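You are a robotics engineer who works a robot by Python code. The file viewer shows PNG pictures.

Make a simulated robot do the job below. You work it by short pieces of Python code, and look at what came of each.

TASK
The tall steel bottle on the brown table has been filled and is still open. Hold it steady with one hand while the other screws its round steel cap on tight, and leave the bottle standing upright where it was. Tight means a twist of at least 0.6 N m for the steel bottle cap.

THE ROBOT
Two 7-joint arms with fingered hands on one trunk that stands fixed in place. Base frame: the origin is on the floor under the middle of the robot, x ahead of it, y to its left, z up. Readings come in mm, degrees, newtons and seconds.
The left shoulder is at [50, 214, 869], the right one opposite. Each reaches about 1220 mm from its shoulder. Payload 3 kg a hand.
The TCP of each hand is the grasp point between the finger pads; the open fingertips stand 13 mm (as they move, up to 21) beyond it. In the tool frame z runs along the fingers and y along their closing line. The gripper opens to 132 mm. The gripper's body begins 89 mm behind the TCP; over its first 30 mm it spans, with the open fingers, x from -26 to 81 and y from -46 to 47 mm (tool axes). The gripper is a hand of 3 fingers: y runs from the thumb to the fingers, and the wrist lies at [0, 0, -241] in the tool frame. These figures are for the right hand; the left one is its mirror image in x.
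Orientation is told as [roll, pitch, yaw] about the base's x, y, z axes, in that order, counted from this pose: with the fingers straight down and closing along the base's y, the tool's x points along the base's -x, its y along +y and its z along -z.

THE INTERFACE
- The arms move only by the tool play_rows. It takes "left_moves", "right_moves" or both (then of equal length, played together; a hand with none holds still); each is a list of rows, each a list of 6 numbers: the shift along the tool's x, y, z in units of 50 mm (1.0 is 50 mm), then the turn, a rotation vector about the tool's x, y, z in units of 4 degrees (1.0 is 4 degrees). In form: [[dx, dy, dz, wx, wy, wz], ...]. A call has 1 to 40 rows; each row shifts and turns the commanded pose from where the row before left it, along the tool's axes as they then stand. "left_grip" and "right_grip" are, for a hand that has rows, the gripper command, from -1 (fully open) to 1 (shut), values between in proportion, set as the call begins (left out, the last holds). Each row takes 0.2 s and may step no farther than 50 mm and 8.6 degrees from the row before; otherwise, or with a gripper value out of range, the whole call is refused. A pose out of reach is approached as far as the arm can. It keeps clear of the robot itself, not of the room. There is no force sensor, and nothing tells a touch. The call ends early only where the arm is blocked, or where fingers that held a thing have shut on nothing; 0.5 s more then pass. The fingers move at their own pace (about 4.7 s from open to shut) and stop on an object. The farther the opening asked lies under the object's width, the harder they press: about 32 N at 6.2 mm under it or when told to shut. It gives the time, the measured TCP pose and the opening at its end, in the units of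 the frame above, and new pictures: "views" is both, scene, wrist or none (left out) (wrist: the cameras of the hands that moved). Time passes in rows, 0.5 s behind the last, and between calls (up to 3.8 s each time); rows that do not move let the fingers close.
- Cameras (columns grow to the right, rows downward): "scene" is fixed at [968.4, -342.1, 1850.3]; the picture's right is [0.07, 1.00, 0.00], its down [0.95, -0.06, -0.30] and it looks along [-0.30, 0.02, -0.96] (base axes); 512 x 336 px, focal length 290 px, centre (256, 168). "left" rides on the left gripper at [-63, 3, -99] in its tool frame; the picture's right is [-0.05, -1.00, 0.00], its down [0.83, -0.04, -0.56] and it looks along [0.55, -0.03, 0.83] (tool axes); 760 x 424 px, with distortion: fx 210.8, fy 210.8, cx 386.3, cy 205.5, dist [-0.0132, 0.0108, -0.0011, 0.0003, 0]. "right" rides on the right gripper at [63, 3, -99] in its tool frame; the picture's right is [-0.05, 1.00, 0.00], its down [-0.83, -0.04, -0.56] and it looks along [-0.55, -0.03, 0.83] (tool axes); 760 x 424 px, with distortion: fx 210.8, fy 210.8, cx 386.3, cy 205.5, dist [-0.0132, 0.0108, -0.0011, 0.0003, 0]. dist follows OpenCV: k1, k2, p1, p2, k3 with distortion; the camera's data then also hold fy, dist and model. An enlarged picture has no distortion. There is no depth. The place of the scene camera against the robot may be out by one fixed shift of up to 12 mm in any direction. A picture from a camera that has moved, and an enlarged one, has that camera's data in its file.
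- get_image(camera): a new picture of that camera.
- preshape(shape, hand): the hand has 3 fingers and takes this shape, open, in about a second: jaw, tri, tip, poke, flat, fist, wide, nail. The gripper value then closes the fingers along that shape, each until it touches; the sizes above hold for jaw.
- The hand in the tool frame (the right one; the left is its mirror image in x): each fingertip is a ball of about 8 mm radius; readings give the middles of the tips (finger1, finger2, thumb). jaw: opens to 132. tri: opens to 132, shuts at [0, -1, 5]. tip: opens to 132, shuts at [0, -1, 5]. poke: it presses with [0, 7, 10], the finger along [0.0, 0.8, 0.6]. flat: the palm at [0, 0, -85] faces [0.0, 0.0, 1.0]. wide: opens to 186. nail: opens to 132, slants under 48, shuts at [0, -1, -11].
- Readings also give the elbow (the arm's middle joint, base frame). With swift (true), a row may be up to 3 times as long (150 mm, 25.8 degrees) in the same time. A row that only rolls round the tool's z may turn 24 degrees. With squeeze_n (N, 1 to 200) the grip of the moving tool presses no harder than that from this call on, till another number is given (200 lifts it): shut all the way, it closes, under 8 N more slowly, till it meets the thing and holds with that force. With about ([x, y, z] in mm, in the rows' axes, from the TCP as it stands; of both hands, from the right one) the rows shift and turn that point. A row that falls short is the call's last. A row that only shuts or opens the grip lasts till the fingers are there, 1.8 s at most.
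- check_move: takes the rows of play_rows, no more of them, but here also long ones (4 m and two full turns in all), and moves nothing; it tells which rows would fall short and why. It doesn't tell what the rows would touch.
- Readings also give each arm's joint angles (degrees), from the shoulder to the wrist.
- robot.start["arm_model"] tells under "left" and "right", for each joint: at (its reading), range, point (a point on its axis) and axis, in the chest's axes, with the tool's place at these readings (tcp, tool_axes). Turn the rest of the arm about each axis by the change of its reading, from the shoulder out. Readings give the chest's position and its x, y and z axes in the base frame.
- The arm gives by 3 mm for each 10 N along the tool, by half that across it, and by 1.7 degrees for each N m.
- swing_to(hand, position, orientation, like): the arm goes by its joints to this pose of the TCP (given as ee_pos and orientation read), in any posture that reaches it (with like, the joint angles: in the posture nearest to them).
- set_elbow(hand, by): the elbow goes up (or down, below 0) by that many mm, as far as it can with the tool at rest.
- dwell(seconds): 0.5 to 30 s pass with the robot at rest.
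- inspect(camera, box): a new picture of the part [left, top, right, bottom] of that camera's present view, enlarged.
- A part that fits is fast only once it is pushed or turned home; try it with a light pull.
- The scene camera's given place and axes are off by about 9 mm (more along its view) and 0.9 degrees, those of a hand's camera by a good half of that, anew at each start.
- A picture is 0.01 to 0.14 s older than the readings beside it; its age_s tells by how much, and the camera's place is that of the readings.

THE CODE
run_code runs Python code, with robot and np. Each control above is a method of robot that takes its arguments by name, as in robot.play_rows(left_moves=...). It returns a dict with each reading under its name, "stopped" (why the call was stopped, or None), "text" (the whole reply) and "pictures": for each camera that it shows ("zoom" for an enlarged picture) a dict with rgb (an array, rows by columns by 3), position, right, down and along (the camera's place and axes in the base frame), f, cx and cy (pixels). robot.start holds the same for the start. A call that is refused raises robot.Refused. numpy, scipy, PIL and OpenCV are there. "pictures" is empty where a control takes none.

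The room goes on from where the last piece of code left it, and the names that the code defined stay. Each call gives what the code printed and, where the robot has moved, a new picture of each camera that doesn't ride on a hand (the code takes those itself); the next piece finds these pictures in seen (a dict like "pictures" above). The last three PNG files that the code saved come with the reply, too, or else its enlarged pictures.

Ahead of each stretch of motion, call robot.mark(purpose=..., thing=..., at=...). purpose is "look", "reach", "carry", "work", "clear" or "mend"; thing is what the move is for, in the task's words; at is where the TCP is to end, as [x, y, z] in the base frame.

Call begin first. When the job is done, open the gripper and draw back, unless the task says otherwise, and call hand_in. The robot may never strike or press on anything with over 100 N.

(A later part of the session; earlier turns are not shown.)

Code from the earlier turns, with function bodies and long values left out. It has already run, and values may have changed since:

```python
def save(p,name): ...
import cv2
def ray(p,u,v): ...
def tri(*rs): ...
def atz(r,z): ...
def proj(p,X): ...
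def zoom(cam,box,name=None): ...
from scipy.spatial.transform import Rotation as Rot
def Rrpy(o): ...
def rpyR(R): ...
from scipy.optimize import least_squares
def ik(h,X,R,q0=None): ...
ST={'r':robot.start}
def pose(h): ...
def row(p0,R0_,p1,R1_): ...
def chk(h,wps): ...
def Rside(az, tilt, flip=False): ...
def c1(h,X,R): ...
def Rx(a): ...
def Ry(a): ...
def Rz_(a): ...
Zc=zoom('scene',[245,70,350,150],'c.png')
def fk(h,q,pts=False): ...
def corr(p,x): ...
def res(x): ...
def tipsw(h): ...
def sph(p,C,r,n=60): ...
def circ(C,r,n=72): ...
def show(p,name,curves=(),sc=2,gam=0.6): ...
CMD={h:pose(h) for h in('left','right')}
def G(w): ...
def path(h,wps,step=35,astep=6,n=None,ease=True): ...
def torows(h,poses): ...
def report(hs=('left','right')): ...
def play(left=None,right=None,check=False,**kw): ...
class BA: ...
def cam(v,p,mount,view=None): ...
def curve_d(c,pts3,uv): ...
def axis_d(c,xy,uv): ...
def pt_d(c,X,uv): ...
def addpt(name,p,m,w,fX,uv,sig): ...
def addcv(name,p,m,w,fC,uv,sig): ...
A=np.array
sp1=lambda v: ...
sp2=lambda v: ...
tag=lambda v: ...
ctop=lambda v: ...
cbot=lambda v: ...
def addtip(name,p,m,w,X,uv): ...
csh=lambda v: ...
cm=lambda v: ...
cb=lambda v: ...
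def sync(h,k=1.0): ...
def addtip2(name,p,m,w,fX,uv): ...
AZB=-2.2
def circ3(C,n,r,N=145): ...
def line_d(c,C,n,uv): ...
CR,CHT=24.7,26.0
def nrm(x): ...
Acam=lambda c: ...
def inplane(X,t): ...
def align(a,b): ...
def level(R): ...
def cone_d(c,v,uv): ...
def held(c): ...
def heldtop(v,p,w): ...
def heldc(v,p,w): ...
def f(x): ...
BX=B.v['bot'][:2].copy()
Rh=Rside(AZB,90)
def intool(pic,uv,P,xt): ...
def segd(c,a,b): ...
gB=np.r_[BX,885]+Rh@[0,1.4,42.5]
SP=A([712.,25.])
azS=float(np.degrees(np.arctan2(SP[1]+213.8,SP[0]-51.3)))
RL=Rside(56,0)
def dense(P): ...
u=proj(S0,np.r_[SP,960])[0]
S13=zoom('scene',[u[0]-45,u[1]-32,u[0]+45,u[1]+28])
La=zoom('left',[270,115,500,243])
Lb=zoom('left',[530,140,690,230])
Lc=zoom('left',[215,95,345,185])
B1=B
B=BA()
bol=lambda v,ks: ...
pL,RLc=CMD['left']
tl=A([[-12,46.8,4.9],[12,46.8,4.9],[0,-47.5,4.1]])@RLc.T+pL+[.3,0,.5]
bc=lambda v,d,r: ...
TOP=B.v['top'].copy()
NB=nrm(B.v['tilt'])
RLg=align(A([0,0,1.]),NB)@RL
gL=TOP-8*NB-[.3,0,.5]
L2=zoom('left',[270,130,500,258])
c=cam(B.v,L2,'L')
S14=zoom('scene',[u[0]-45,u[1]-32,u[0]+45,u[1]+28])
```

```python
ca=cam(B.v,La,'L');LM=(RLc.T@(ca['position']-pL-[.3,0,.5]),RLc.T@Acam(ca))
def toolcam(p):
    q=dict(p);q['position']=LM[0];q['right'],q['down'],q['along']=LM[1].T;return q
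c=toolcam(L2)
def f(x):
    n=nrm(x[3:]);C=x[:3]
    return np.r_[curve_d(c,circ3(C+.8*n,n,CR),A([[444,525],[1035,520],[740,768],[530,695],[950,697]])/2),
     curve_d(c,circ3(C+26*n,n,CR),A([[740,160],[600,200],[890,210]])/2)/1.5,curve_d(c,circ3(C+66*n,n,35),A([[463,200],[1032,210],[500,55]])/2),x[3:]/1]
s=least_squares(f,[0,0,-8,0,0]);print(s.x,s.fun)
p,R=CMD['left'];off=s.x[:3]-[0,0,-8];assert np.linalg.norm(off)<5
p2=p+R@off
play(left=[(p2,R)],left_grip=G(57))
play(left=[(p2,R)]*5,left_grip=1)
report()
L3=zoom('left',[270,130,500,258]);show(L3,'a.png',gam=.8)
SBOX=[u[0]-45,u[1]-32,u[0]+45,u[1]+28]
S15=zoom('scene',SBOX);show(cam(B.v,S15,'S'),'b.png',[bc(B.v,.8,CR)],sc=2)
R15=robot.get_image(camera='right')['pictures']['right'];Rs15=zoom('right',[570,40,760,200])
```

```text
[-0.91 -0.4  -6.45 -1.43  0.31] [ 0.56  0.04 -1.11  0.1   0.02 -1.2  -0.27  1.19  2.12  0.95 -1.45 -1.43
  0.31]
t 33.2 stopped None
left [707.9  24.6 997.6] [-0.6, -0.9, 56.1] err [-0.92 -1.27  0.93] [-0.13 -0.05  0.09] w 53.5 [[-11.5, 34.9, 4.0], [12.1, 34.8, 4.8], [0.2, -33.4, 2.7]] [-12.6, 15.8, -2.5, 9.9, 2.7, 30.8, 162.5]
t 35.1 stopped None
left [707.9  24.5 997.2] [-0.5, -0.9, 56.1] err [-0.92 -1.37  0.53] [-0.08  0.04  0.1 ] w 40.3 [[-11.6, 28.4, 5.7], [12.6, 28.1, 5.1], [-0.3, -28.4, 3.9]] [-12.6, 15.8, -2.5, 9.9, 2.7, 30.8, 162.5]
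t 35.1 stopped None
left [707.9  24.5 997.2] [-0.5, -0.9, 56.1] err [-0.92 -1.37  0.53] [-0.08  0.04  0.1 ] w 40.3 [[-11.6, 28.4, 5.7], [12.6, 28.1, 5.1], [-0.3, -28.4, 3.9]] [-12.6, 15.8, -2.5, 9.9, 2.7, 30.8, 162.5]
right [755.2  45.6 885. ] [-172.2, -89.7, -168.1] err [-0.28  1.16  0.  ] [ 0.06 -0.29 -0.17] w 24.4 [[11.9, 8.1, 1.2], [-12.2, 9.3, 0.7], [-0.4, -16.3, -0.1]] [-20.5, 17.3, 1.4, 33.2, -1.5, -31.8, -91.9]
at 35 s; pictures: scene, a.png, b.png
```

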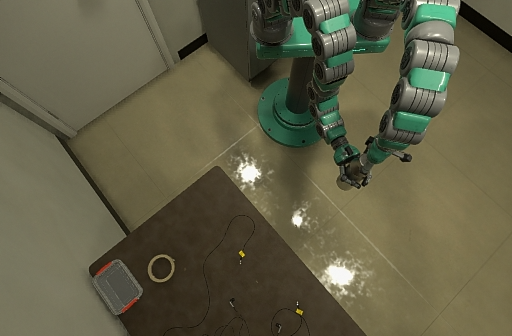

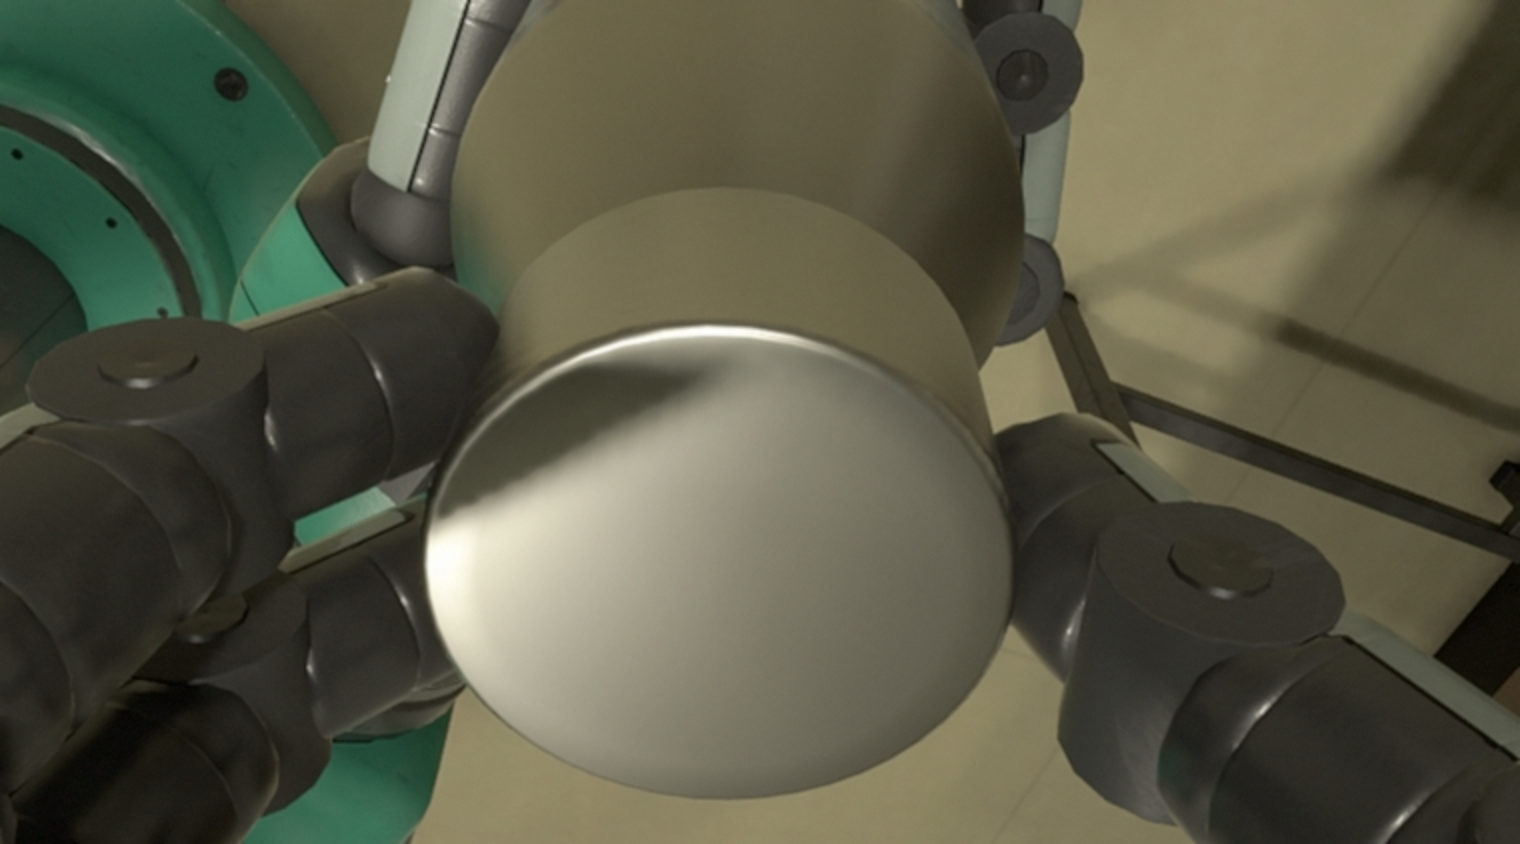

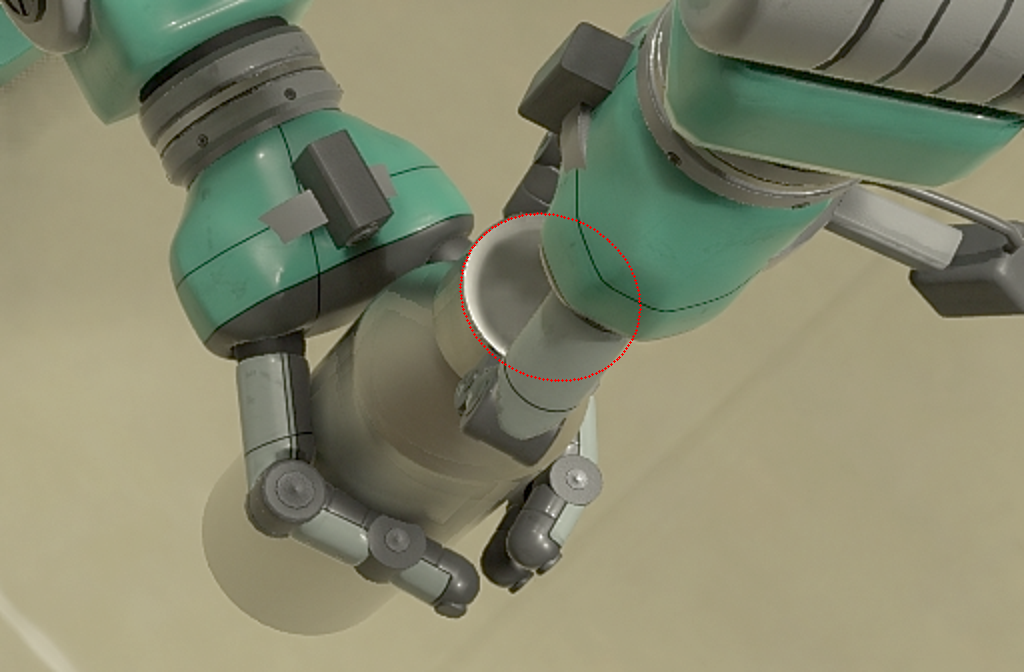

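```python
PC=A([0,1.2,0]);p,R=CMD['left'];AX0=p+R@PC;RG0=R.copy();TW={'a':0.,'d':0.}
def twistposes(da,dd,n,ease=True):
    u_=np.arange(1,n+1)/n
    if ease:u_=0.5*u_+0.5*u_*u_*(3-2*u_)
    out=[]
    for t in u_:
        R=RG0@Rz_(TW['a']+da*t);out.append((AX0+RG0[:,2]*(TW['d']+dd*t)-R@PC,R))
    return out
def relrot(pa,pb):
    ga,gb=[cv2.cvtColor(x['rgb'],cv2.COLOR_RGB2GRAY) for x in(pa,pb)]
    gb=np.clip((gb-gb.mean())*ga.std()/gb.std()+ga.mean(),0,255).astype(np.uint8)
    a=cv2.goodFeaturesToTrack(ga,60,.05,8);b,st,_=cv2.calcOpticalFlowPyrLK(ga,gb,a,None,winSize=(25,25),maxLevel=4)
    da=A([ray(pa,*x)[1] for x in a[st==1]]);db=A([ray(pa,*x)[1] for x in b[st==1]])
    return float(np.median(np.degrees(np.arctan2(da[:,1],da[:,0])-np.arctan2(db[:,1],db[:,0]))))
def twist(da,dd,n,**kw):
    r=play(left=twistposes(da,dd,n),**kw)
    if r is None:return
    TW['a']+=da;TW['d']+=dd;report(['right'])
    z=zoom('right',[570,40,760,200]);y=relrot(Rs15,z);print(TW,'right hand yaw by camera',round(y,2));return y
def look():
    show(zoom('left',[270,130,500,258]),'a.png',gam=.8)
    show(cam(B.v,zoom('scene',SBOX),'S'),'b.png',[bc(B.v,.8,CR)],sc=2)
    show(robot.get_image(camera='right')['pictures']['right'],'c.png',sc=1)
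robot.mark(purpose='work',thing='round steel cap',at=[float(v) for v in p-[0,0,4]])
twist(200,2.2,15);look()
```

```text
t 38.6 stopped None
left [707.3  26.9 993.4] [0.3, 1.0, -144.1] err [ 0.14 -0.63 -1.06] [-0.2  -0.03 -0.1 ] w 40.3 [[-11.6, 28.4, 5.7], [12.6, 28.1, 5.1], [0.1, -27.7, 2.7]] [-10.9, 15.6, -3.5, 10.3, 4.2, 30.3, -37.8]
t 38.6 stopped None
right [755.4  43.6 884.4] [168.4, -89.4, -148.5] err [-0.08 -0.84 -0.6 ] [ 0.31 -0.51  0.03] w 24.4 [[12.2, 8.8, 1.2], [-12.2, 9.3, 0.7], [-0.4, -16.3, -0.1]] [-20.6, 17.4, 1.5, 33.2, -1.5, -31.9, -91.8]
{'a': 200.0, 'd': 2.2} right hand yaw by camera -0.05
at 39 s; pictures: scene, a.png, b.png, c.png
```

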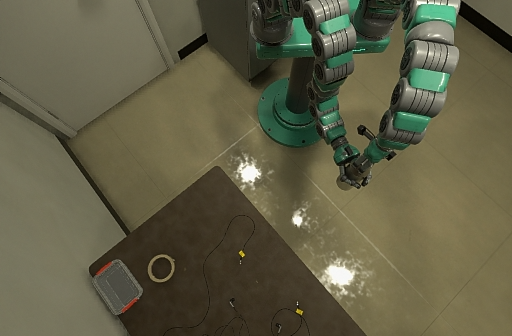

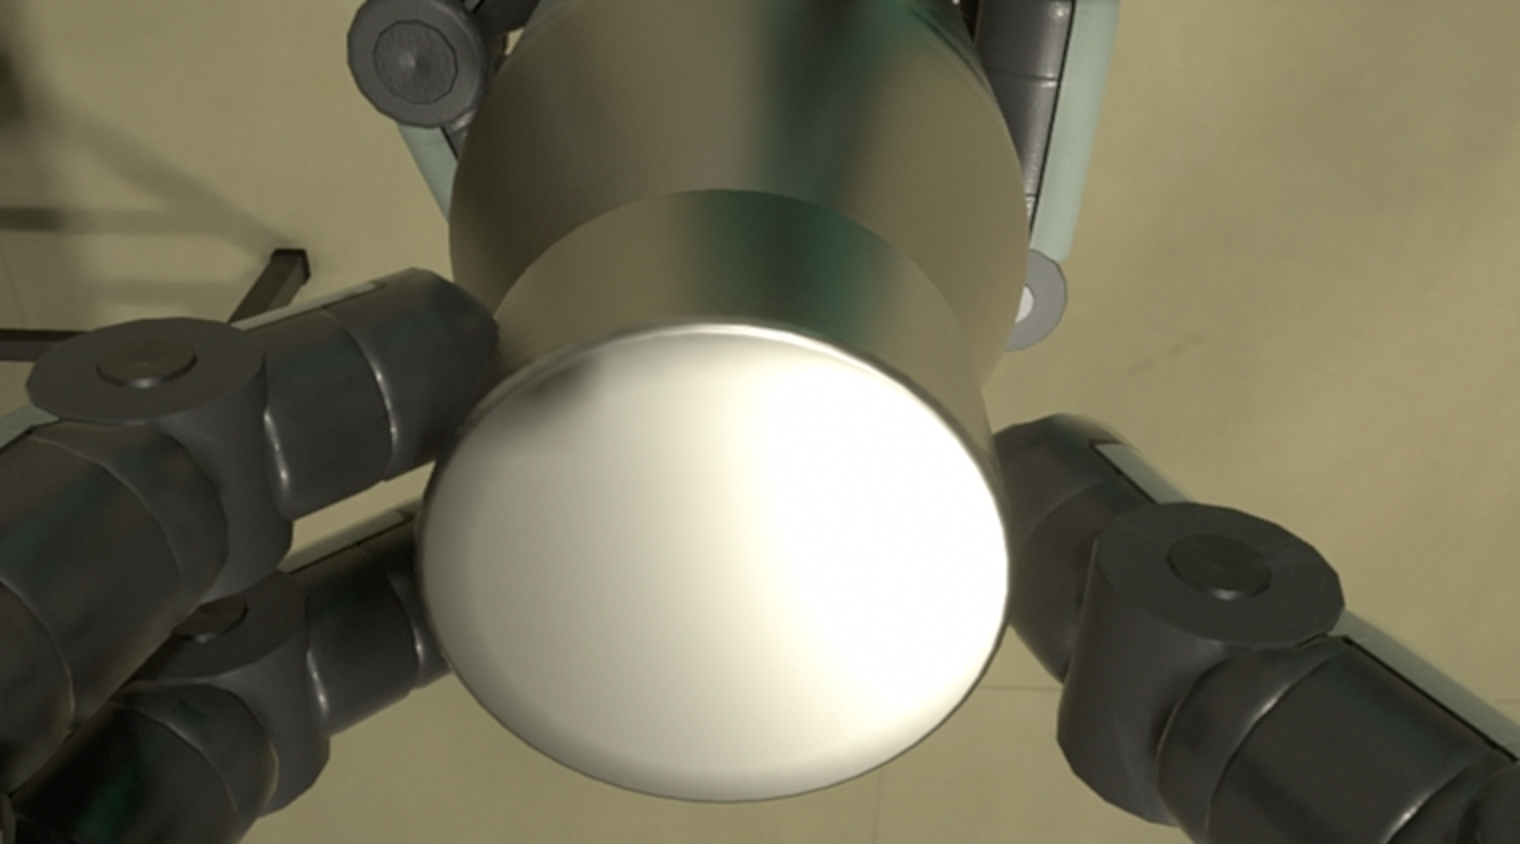

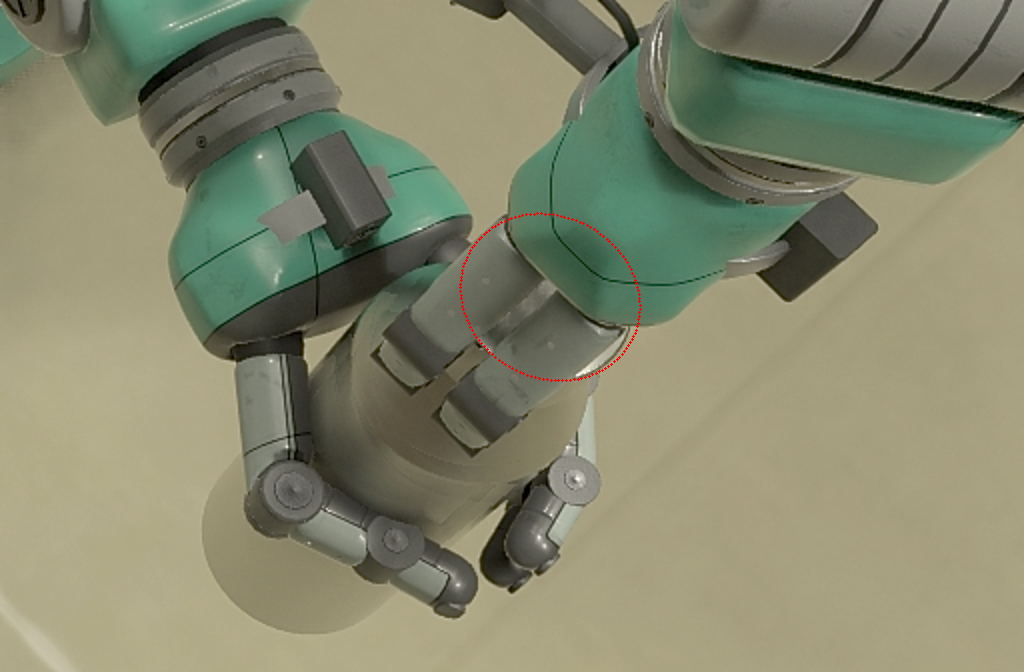

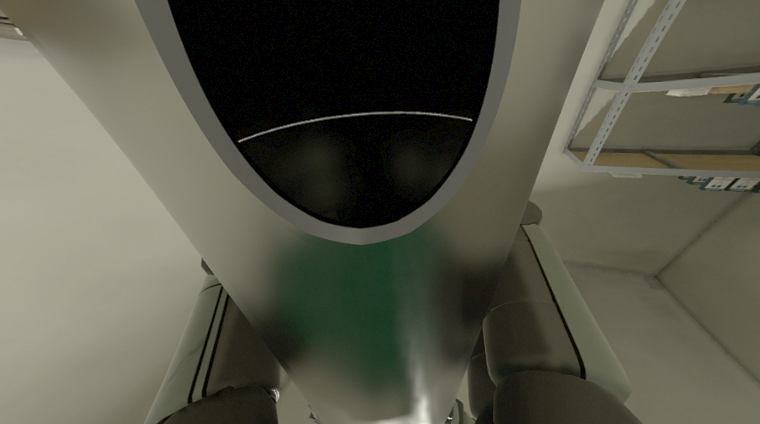

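```python
y=twist(80,0.8,7)
if y is not None and abs(y)<0.3:
    y=twist(48,0.4,5)
look()
```

```text
t 40.4 stopped None
left [709.9  27.6 992.8] [-1.1, 0.3, 136.0] err [ 1.19  0.17 -0.88] [ 0.04 -0.03  0.  ] w 40.3 [[-11.6, 28.4, 5.7], [12.6, 28.1, 5.1], [0.1, -27.7, 2.7]] [-10.1, 15.7, -4.1, 10.1, 4.7, 30.5, -117.7]
t 40.4 stopped None
right [755.8  43.7 884.9] [179.4, -89.7, -159.7] err [ 0.32 -0.74 -0.1 ] [ 0.1  -0.28 -0.17] w 24.6 [[12.2, 8.8, 1.2], [-12.2, 9.3, 0.7], [-0.4, -16.3, -0.1]] [-20.7, 17.4, 1.5, 33.2, -1.4, -31.8, -91.9]
{'a': 280.0, 'd': 3.0} right hand yaw by camera -0.12
t 41.7 stopped None
left [709.6  27.8 993.3] [-1.0, -0.6, 87.8] err [0.52 1.27 0.02] [ 0.02 -0.07 -0.21] w 40.4 [[-11.6, 28.4, 5.7], [12.6, 28.1, 5.1], [0.1, -27.7, 2.7]] [-9.6, 15.7, -4.5, 10.0, 5.2, 30.5, -165.8]
t 41.7 stopped None
right [755.5  43.7 884.9] [-174.8, -89.6, -165.5] err [ 0.02 -0.74 -0.1 ] [ 0.1  -0.39 -0.17] w 24.6 [[12.2, 8.8, 1.2], [-12.2, 9.3, 0.7], [-0.4, -16.3, -0.1]] [-20.7, 17.4, 1.4, 33.2, -1.4, -31.8, -91.9]
{'a': 328.0, 'd': 3.4} right hand yaw by camera -0.1
at 42 s; pictures: scene, a.png, b.png, c.png
```

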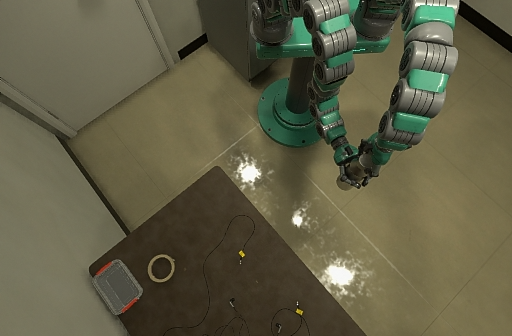

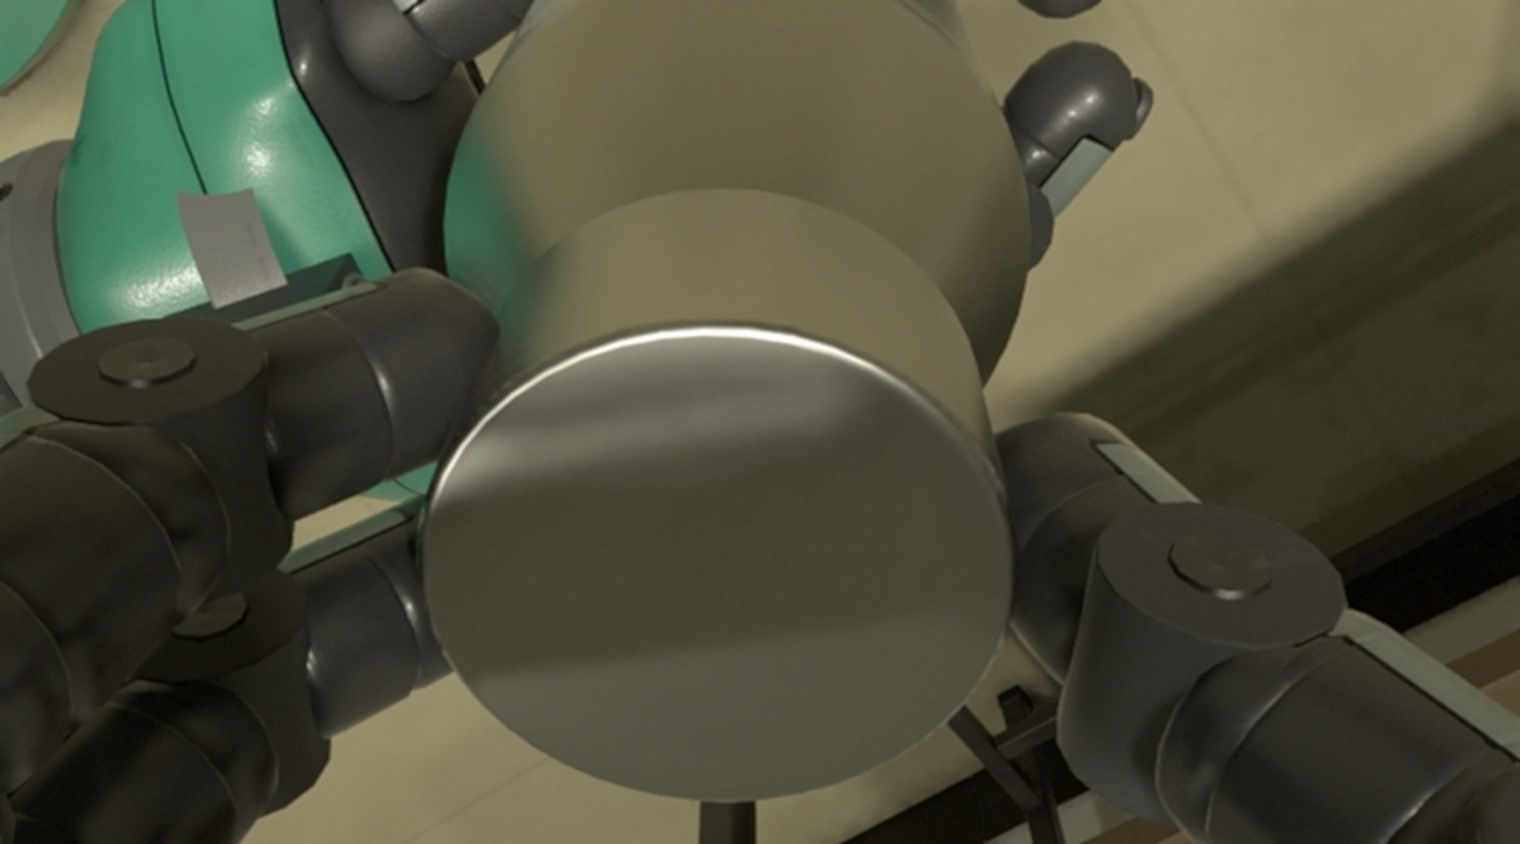

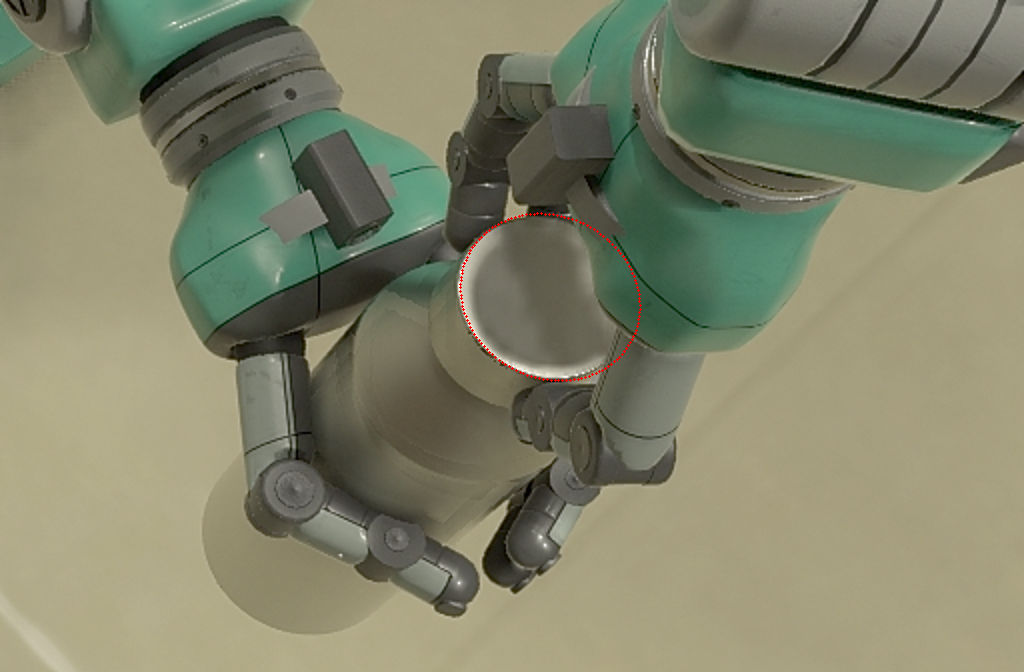

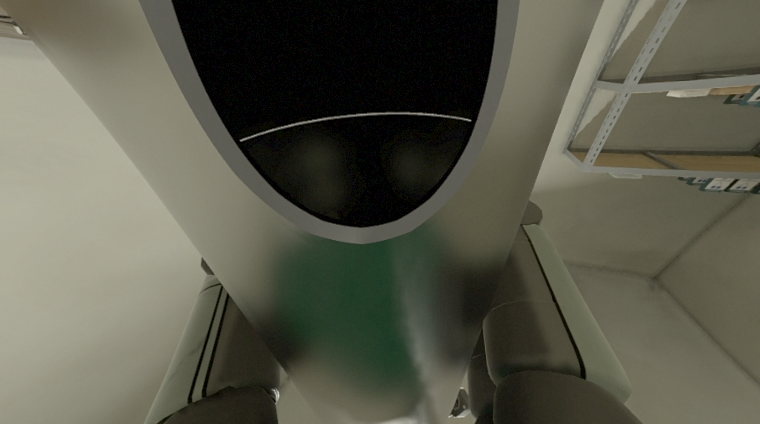

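```python
ps=[CMD['left']]*2+twistposes(-210,0,12)
play(left=ps[:1],left_grip=G(66))
r=play(left=ps[2:]);TW['a']-=210
play(left=[CMD['left']]*2,left_grip=1)
z=zoom('right',[570,40,760,200]);print(relrot(Rs15,z))
look()
```

```text
t 43.1 stopped None
left [709.6  27.9 993.4] [-1.1, -0.6, 87.9] err [0.52 1.37 0.12] [ 0.02 -0.17 -0.11] w 65.6 [[-11.4, 41.0, 5.3], [12.3, 41.4, 5.1], [0.1, -42.2, 4.6]] [-9.6, 15.7, -4.5, 10.1, 5.2, 30.4, -165.7]
t 45.9 stopped None
left [706.8  25.2 993.1] [0.9, 0.1, -61.8] err [-0.02 -0.81 -0.14] [-0.03  0.21  0.2 ] w 65.8 [[-11.4, 41.0, 5.3], [12.3, 41.4, 5.1], [0.1, -42.2, 4.6]] [-11.0, 15.7, -3.6, 10.1, 4.1, 30.5, 44.6]
t 47.7 stopped None
left [706.7  25.2 992.8] [1.0, 0.1, -62.1] err [-0.12 -0.81 -0.44] [ 0.01  0.12 -0.1 ] w 40.4 [[-11.9, 27.3, 5.3], [12.7, 28.3, 5.0], [-0.3, -27.9, 3.2]] [-11.0, 15.7, -3.6, 10.2, 4.1, 30.4, 44.3]
0.11771754474773935
at 48 s; pictures: scene, a.png, b.png, c.png
```

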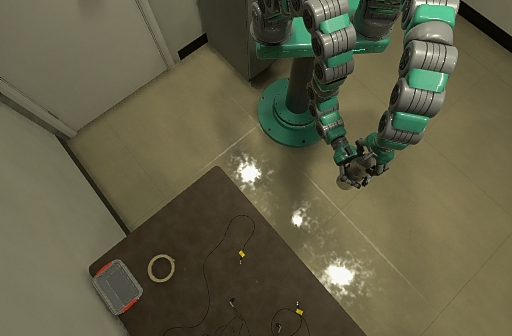

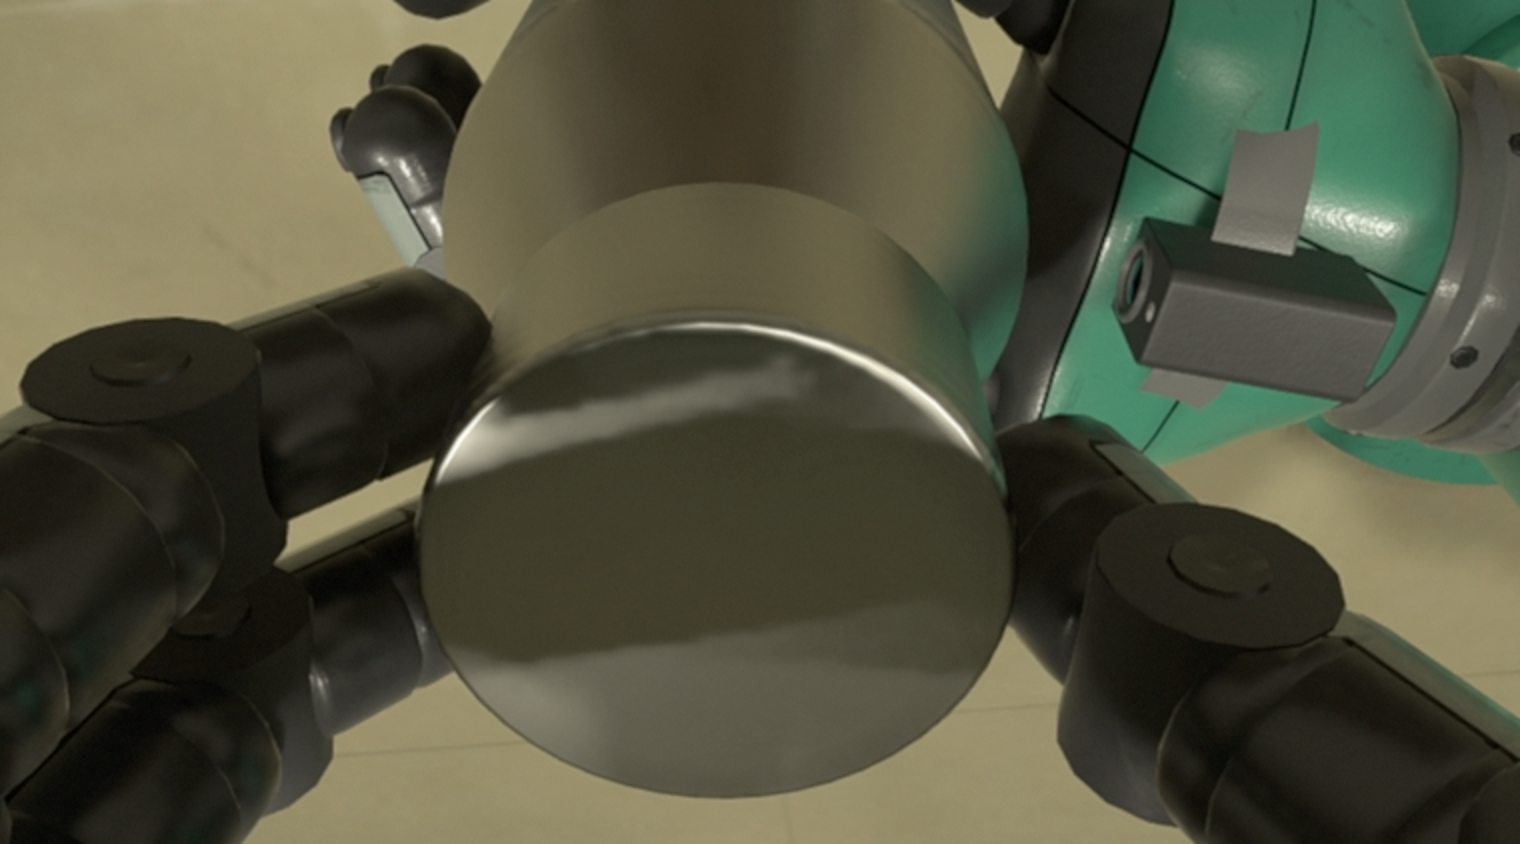

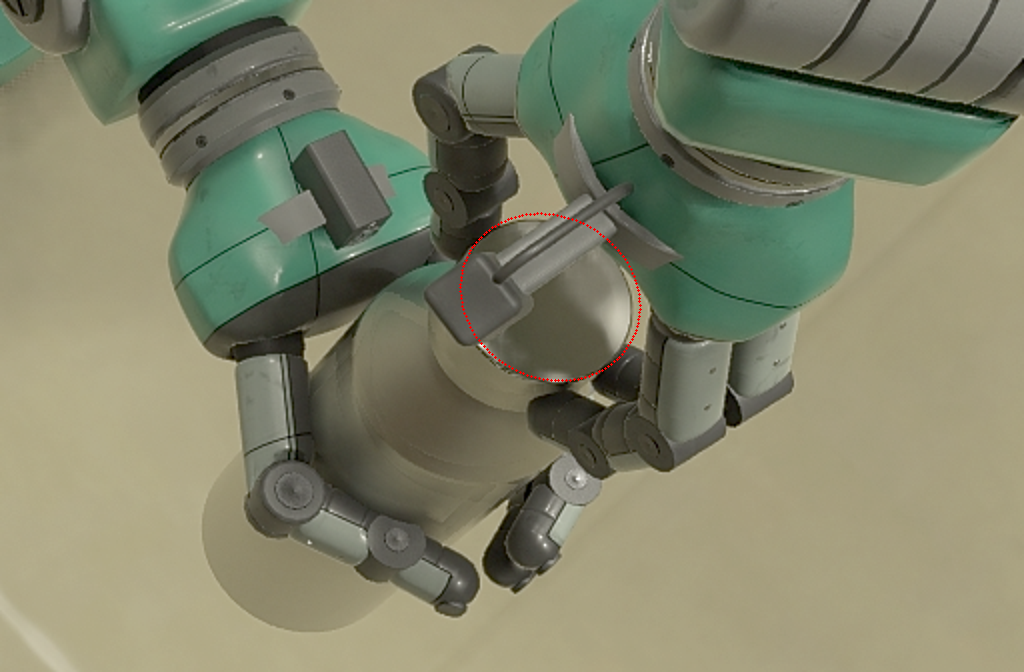

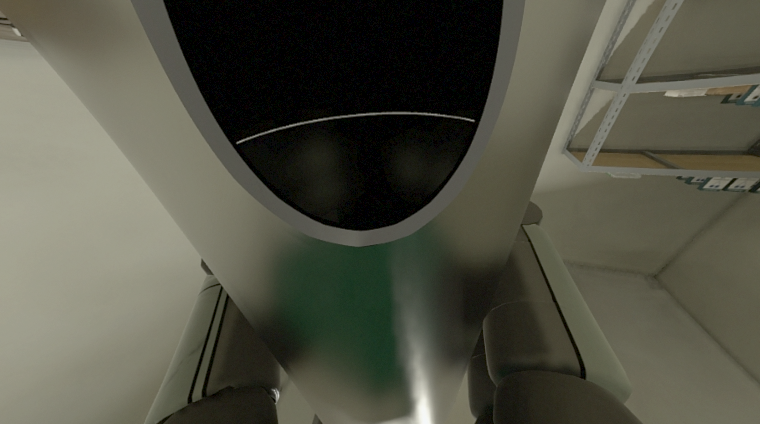

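```python
def lag():
    return float(np.degrees(Rot.from_matrix(pose('left')[1]@CMD['left'][1].T).as_rotvec())[2])
for i in range(5):
    y=twist(40,0.4,5)
    if y is None or ST['r']['stopped'] or y<-0.35 or lag()>0.5:break
look()
```

```text
t 49.2 stopped None
left [708.2  27.4 992.4] [1.0, 0.6, -100.3] err [ 1.48  0.57 -0.44] [-0.16 -0.15  1.69] w 40.3 [[-11.9, 29.0, 4.6], [12.0, 26.7, 5.1], [-0.3, -27.9, 3.2]] [-10.6, 15.6, -3.7, 10.3, 4.3, 30.3, 5.9]
t 49.2 stopped None
right [754.7  44.  884.6] [107.6, -89.6, -89.4] err [-0.78 -0.44 -0.4 ] [ 0.4   0.01 -1.67] w 25.5 [[12.2, 8.8, 1.2], [-12.2, 9.3, 0.7], [-0.4, -16.3, -0.1]] [-21.9, 17.3, 2.4, 33.2, 0.0, -31.7, -92.5]
{'a': 158.0, 'd': 3.8} right hand yaw by camera -1.6
at 49 s; pictures: scene, a.png, b.png, c.png
```

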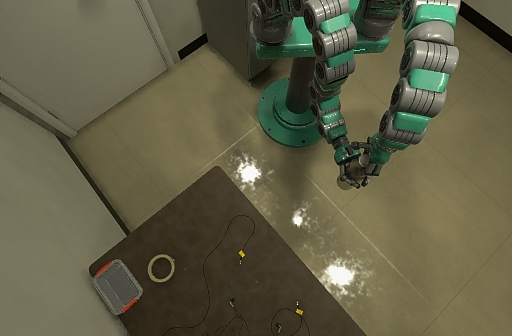

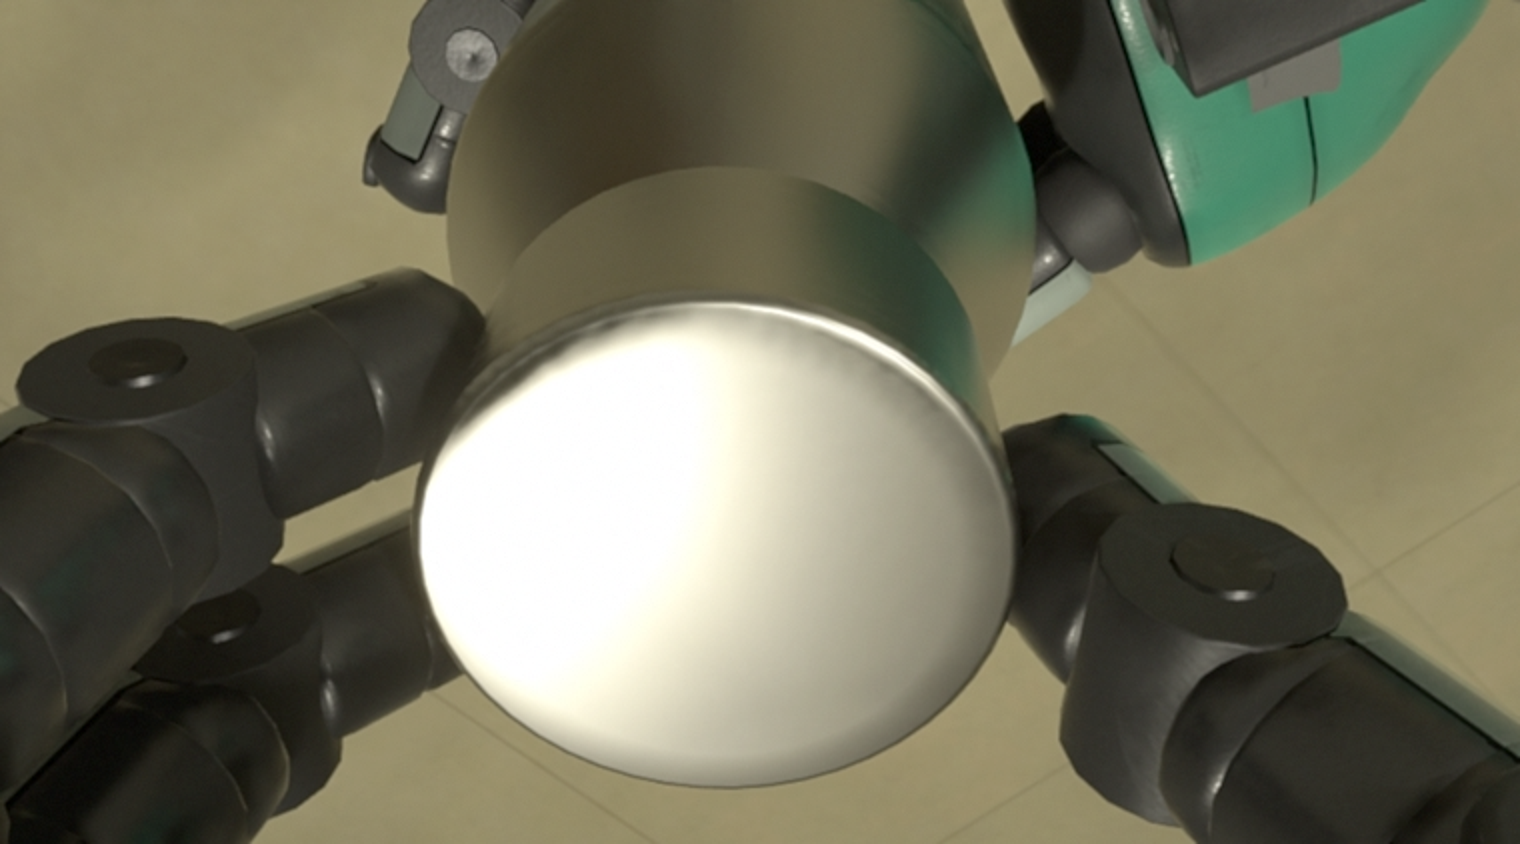

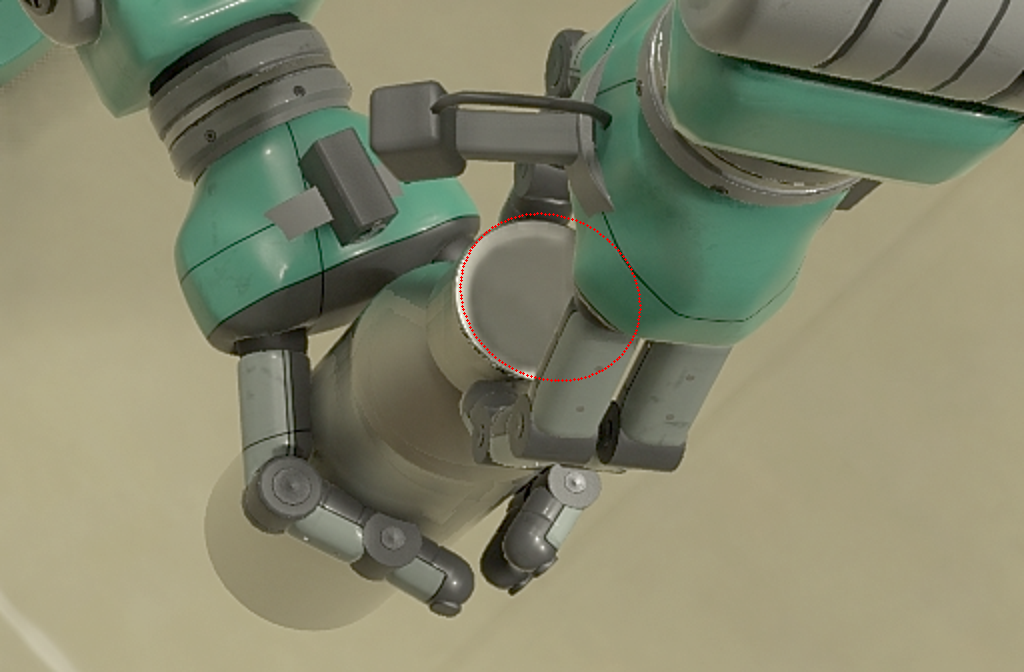

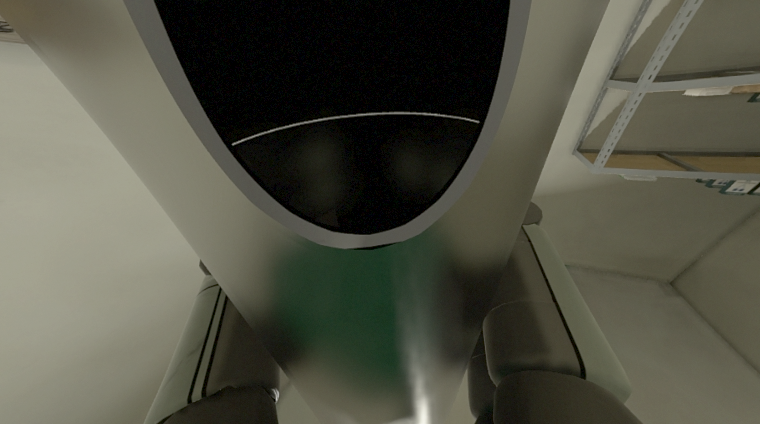

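```python
p,R=CMD['left'];endL=A([670,45,1085.])
robot.mark(purpose='clear',thing='round steel cap',at=[float(v) for v in endL])
play(left=[(p,R)],left_grip=G(72))
play(left=path('left',[(p+NB*40,R),(endL,R)],n=7),left_grip=-1)
report(['right'])
L5=zoom('left',[270,60,500,200]);show(cam(B.v,L5,'L'),'a.png',[bc(B.v,4.8,CR),bc(B.v,66,35)],gam=.8)
S16=zoom('scene',SBOX);show(cam(B.v,S16,'S'),'b.png',[bc(B.v,4.8,CR),bc(B.v,30,CR),bc(B.v,66,35),bc(B.v,251,35)],sc=3)
```

```text
t 50.5 stopped None
left [707.8  27.1 992.6] [1.0, 0.6, -102.1] err [ 1.08  0.27 -0.24] [-0.16 -0.15 -0.11] w 71.9 [[-12.1, 43.7, 6.3], [12.0, 43.0, 4.8], [-0.1, -45.4, 3.5]] [-10.7, 15.6, -3.7, 10.3, 4.4, 30.2, 4.2]
t 52.4 stopped None
left [ 670.6   44.6 1086.2] [1.1, 0.6, -102.0] err [ 0.6 -0.4  1.2] [-0.19 -0.25 -0.01] w 130.5 [[-12.1, 74.0, 4.6], [11.4, 74.9, 4.7], [0.2, -75.6, 3.5]] [-10.3, 13.1, -3.2, 9.6, 4.4, 33.7, 3.3]
t 52.4 stopped None
right [755.7  44.7 884.8] [-162.5, -89.9, -177.7] err [ 0.22  0.26 -0.2 ] [ 0.   -0.1  -0.07] w 25.2 [[12.2, 8.8, 1.2], [-12.2, 9.3, 0.7], [-0.4, -16.3, -0.1]] [-20.5, 17.3, 1.4, 33.2, -1.5, -31.6, -91.8]
at 52 s; pictures: scene, a.png, b.png
```

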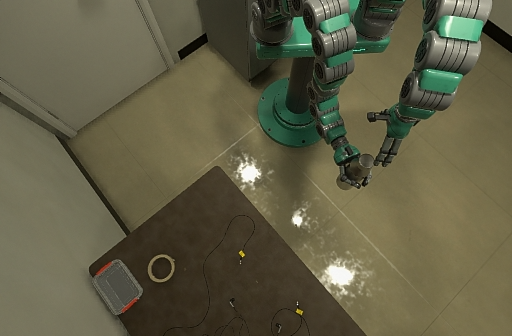

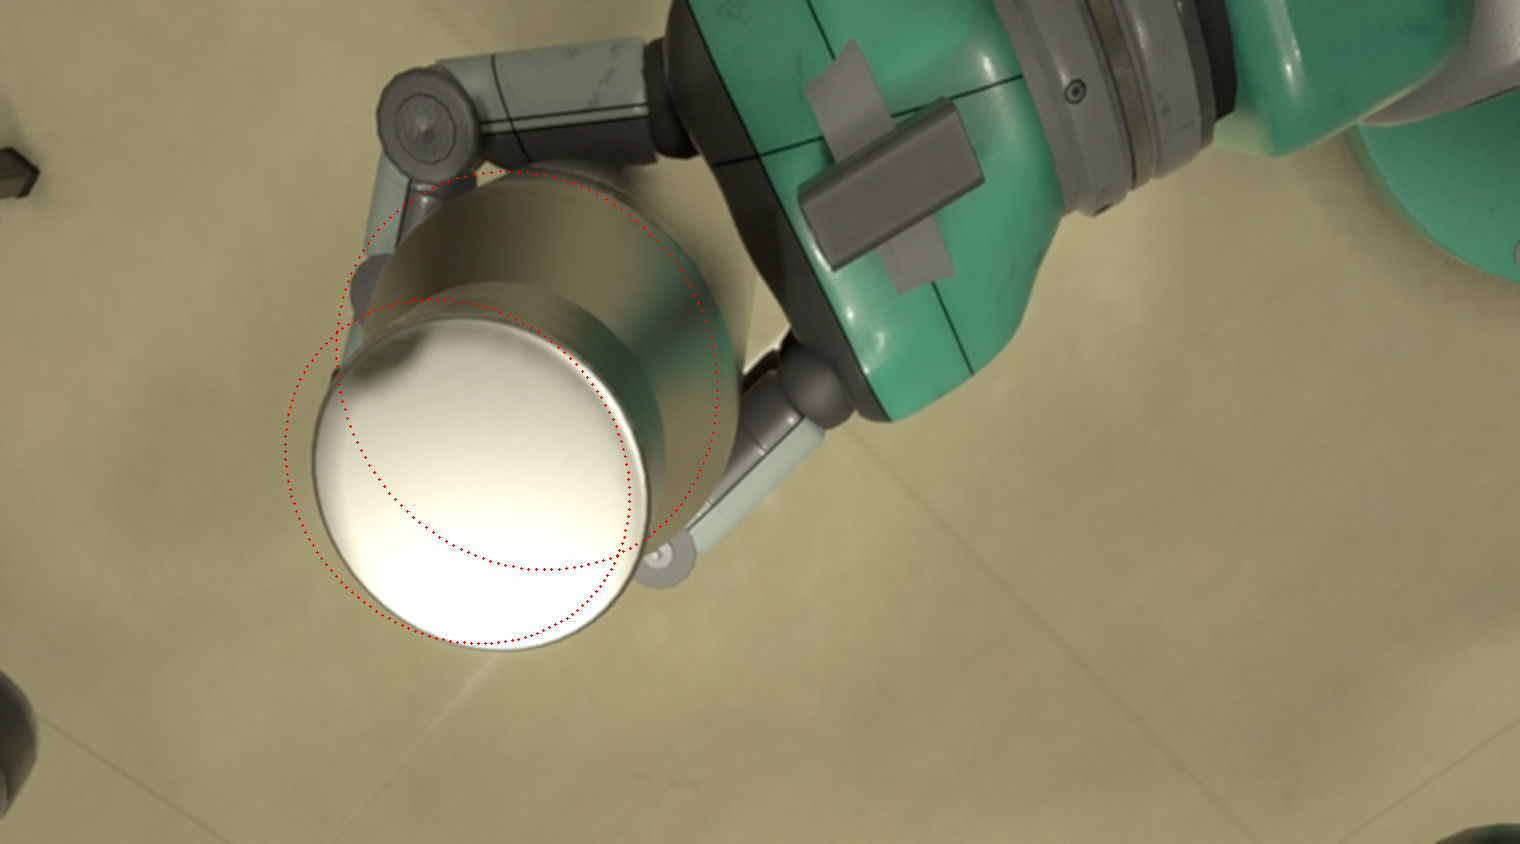

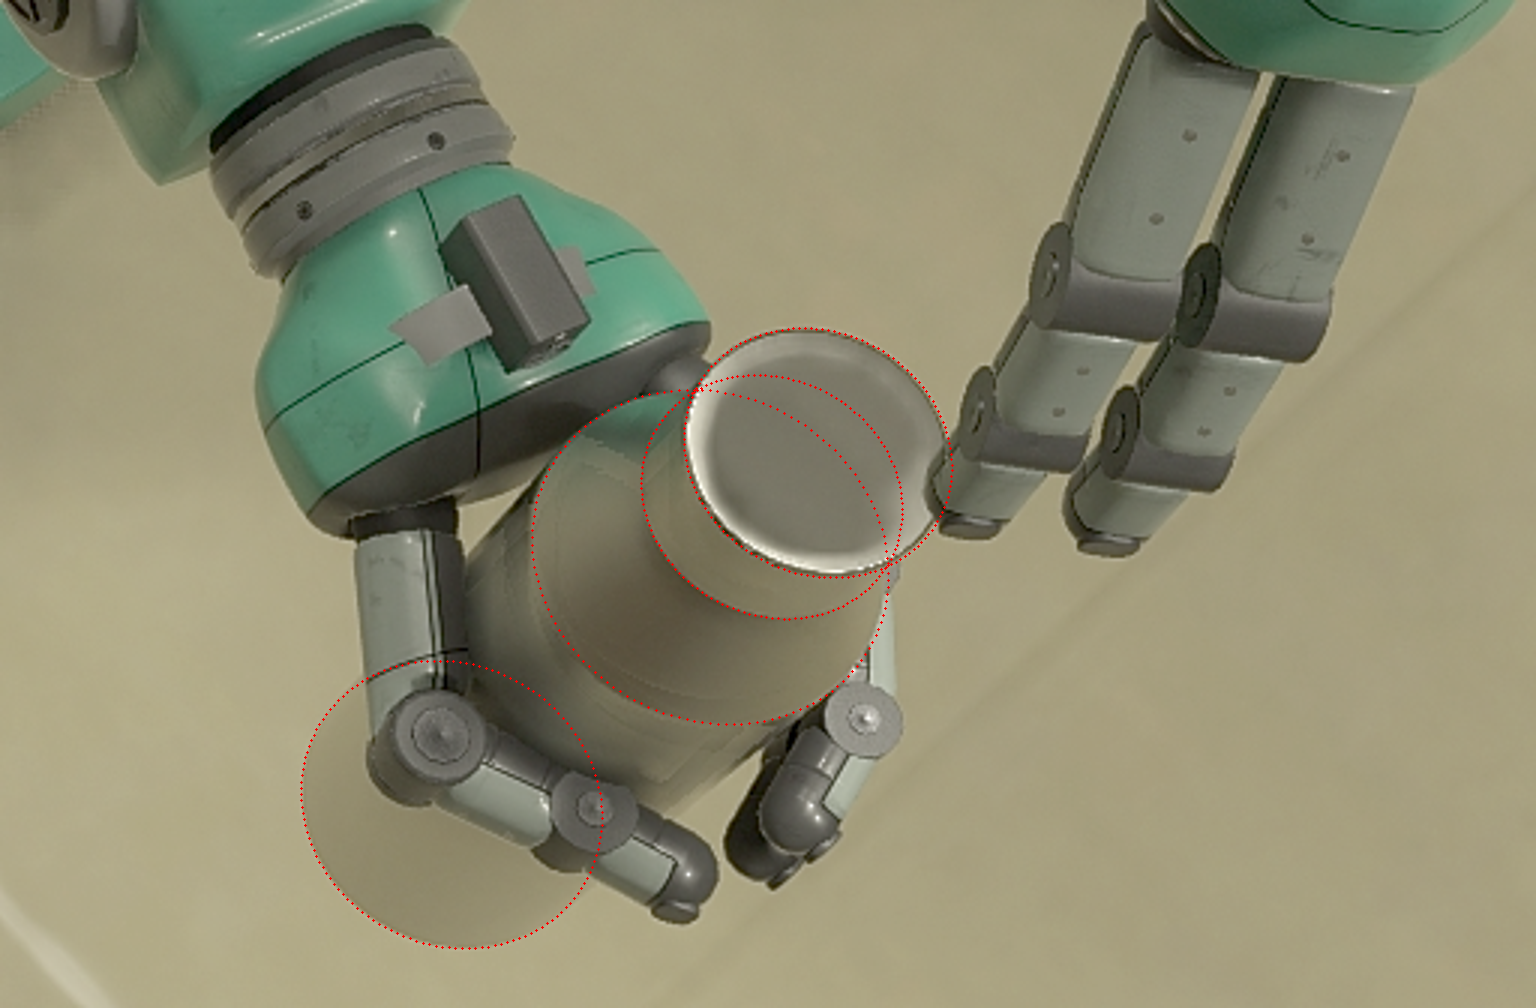

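```python
p,R=CMD['right'];top_t=R.T@(TOP-p);n_t=R.T@NB
Rf=align(Rh@n_t,A([0,0,1.]))@Rh;pf=np.r_[BX,1007.3]-Rf@top_t-[0,0,1.2];print(pf,gB)
robot.mark(purpose='carry',thing='tall steel bottle',at=[float(v) for v in pf])
ps=path('right',[((pf+p)/2+[0,0,30],Rside((AZB+azS)/2-2,90)),(pf+[0,0,16],Rf)],n=20)
ps+=[(pf+[0,0,z],Rf) for z in (11,6,3,1,0)]
play(right=ps)
S17=zoom('scene',[262,256,314,310]);show(cam(B1.v,S17,'S'),'a.png',[csh(B1.v),circ(np.r_[BX,1003],CR)],sc=3)
show(robot.get_image(camera='right')['pictures']['right'],'c.png',sc=1)
L6=robot.get_image(camera='left')['pictures']['left'];show(cam(B.v,L6,'L'),'b.png',[circ(np.r_[BX,751],35)])
```

```text
[1115.89 -251.56  883.45] [1109.63 -251.47  885.  ]
t 57.8 stopped None
right [1114.2 -251.7  884.4] [-5.6, -89.0, 3.7] err [-1.69 -0.14  0.95] [ 0.09 -0.09  0.3 ] w 25.2 [[12.2, 8.8, 1.2], [-12.2, 9.3, 0.7], [-0.4, -16.3, -0.1]] [-2.5, 30.9, 3.2, 6.0, -4.7, -8.5, -85.6]
at 58 s; pictures: scene, a.png, c.png, b.png
```

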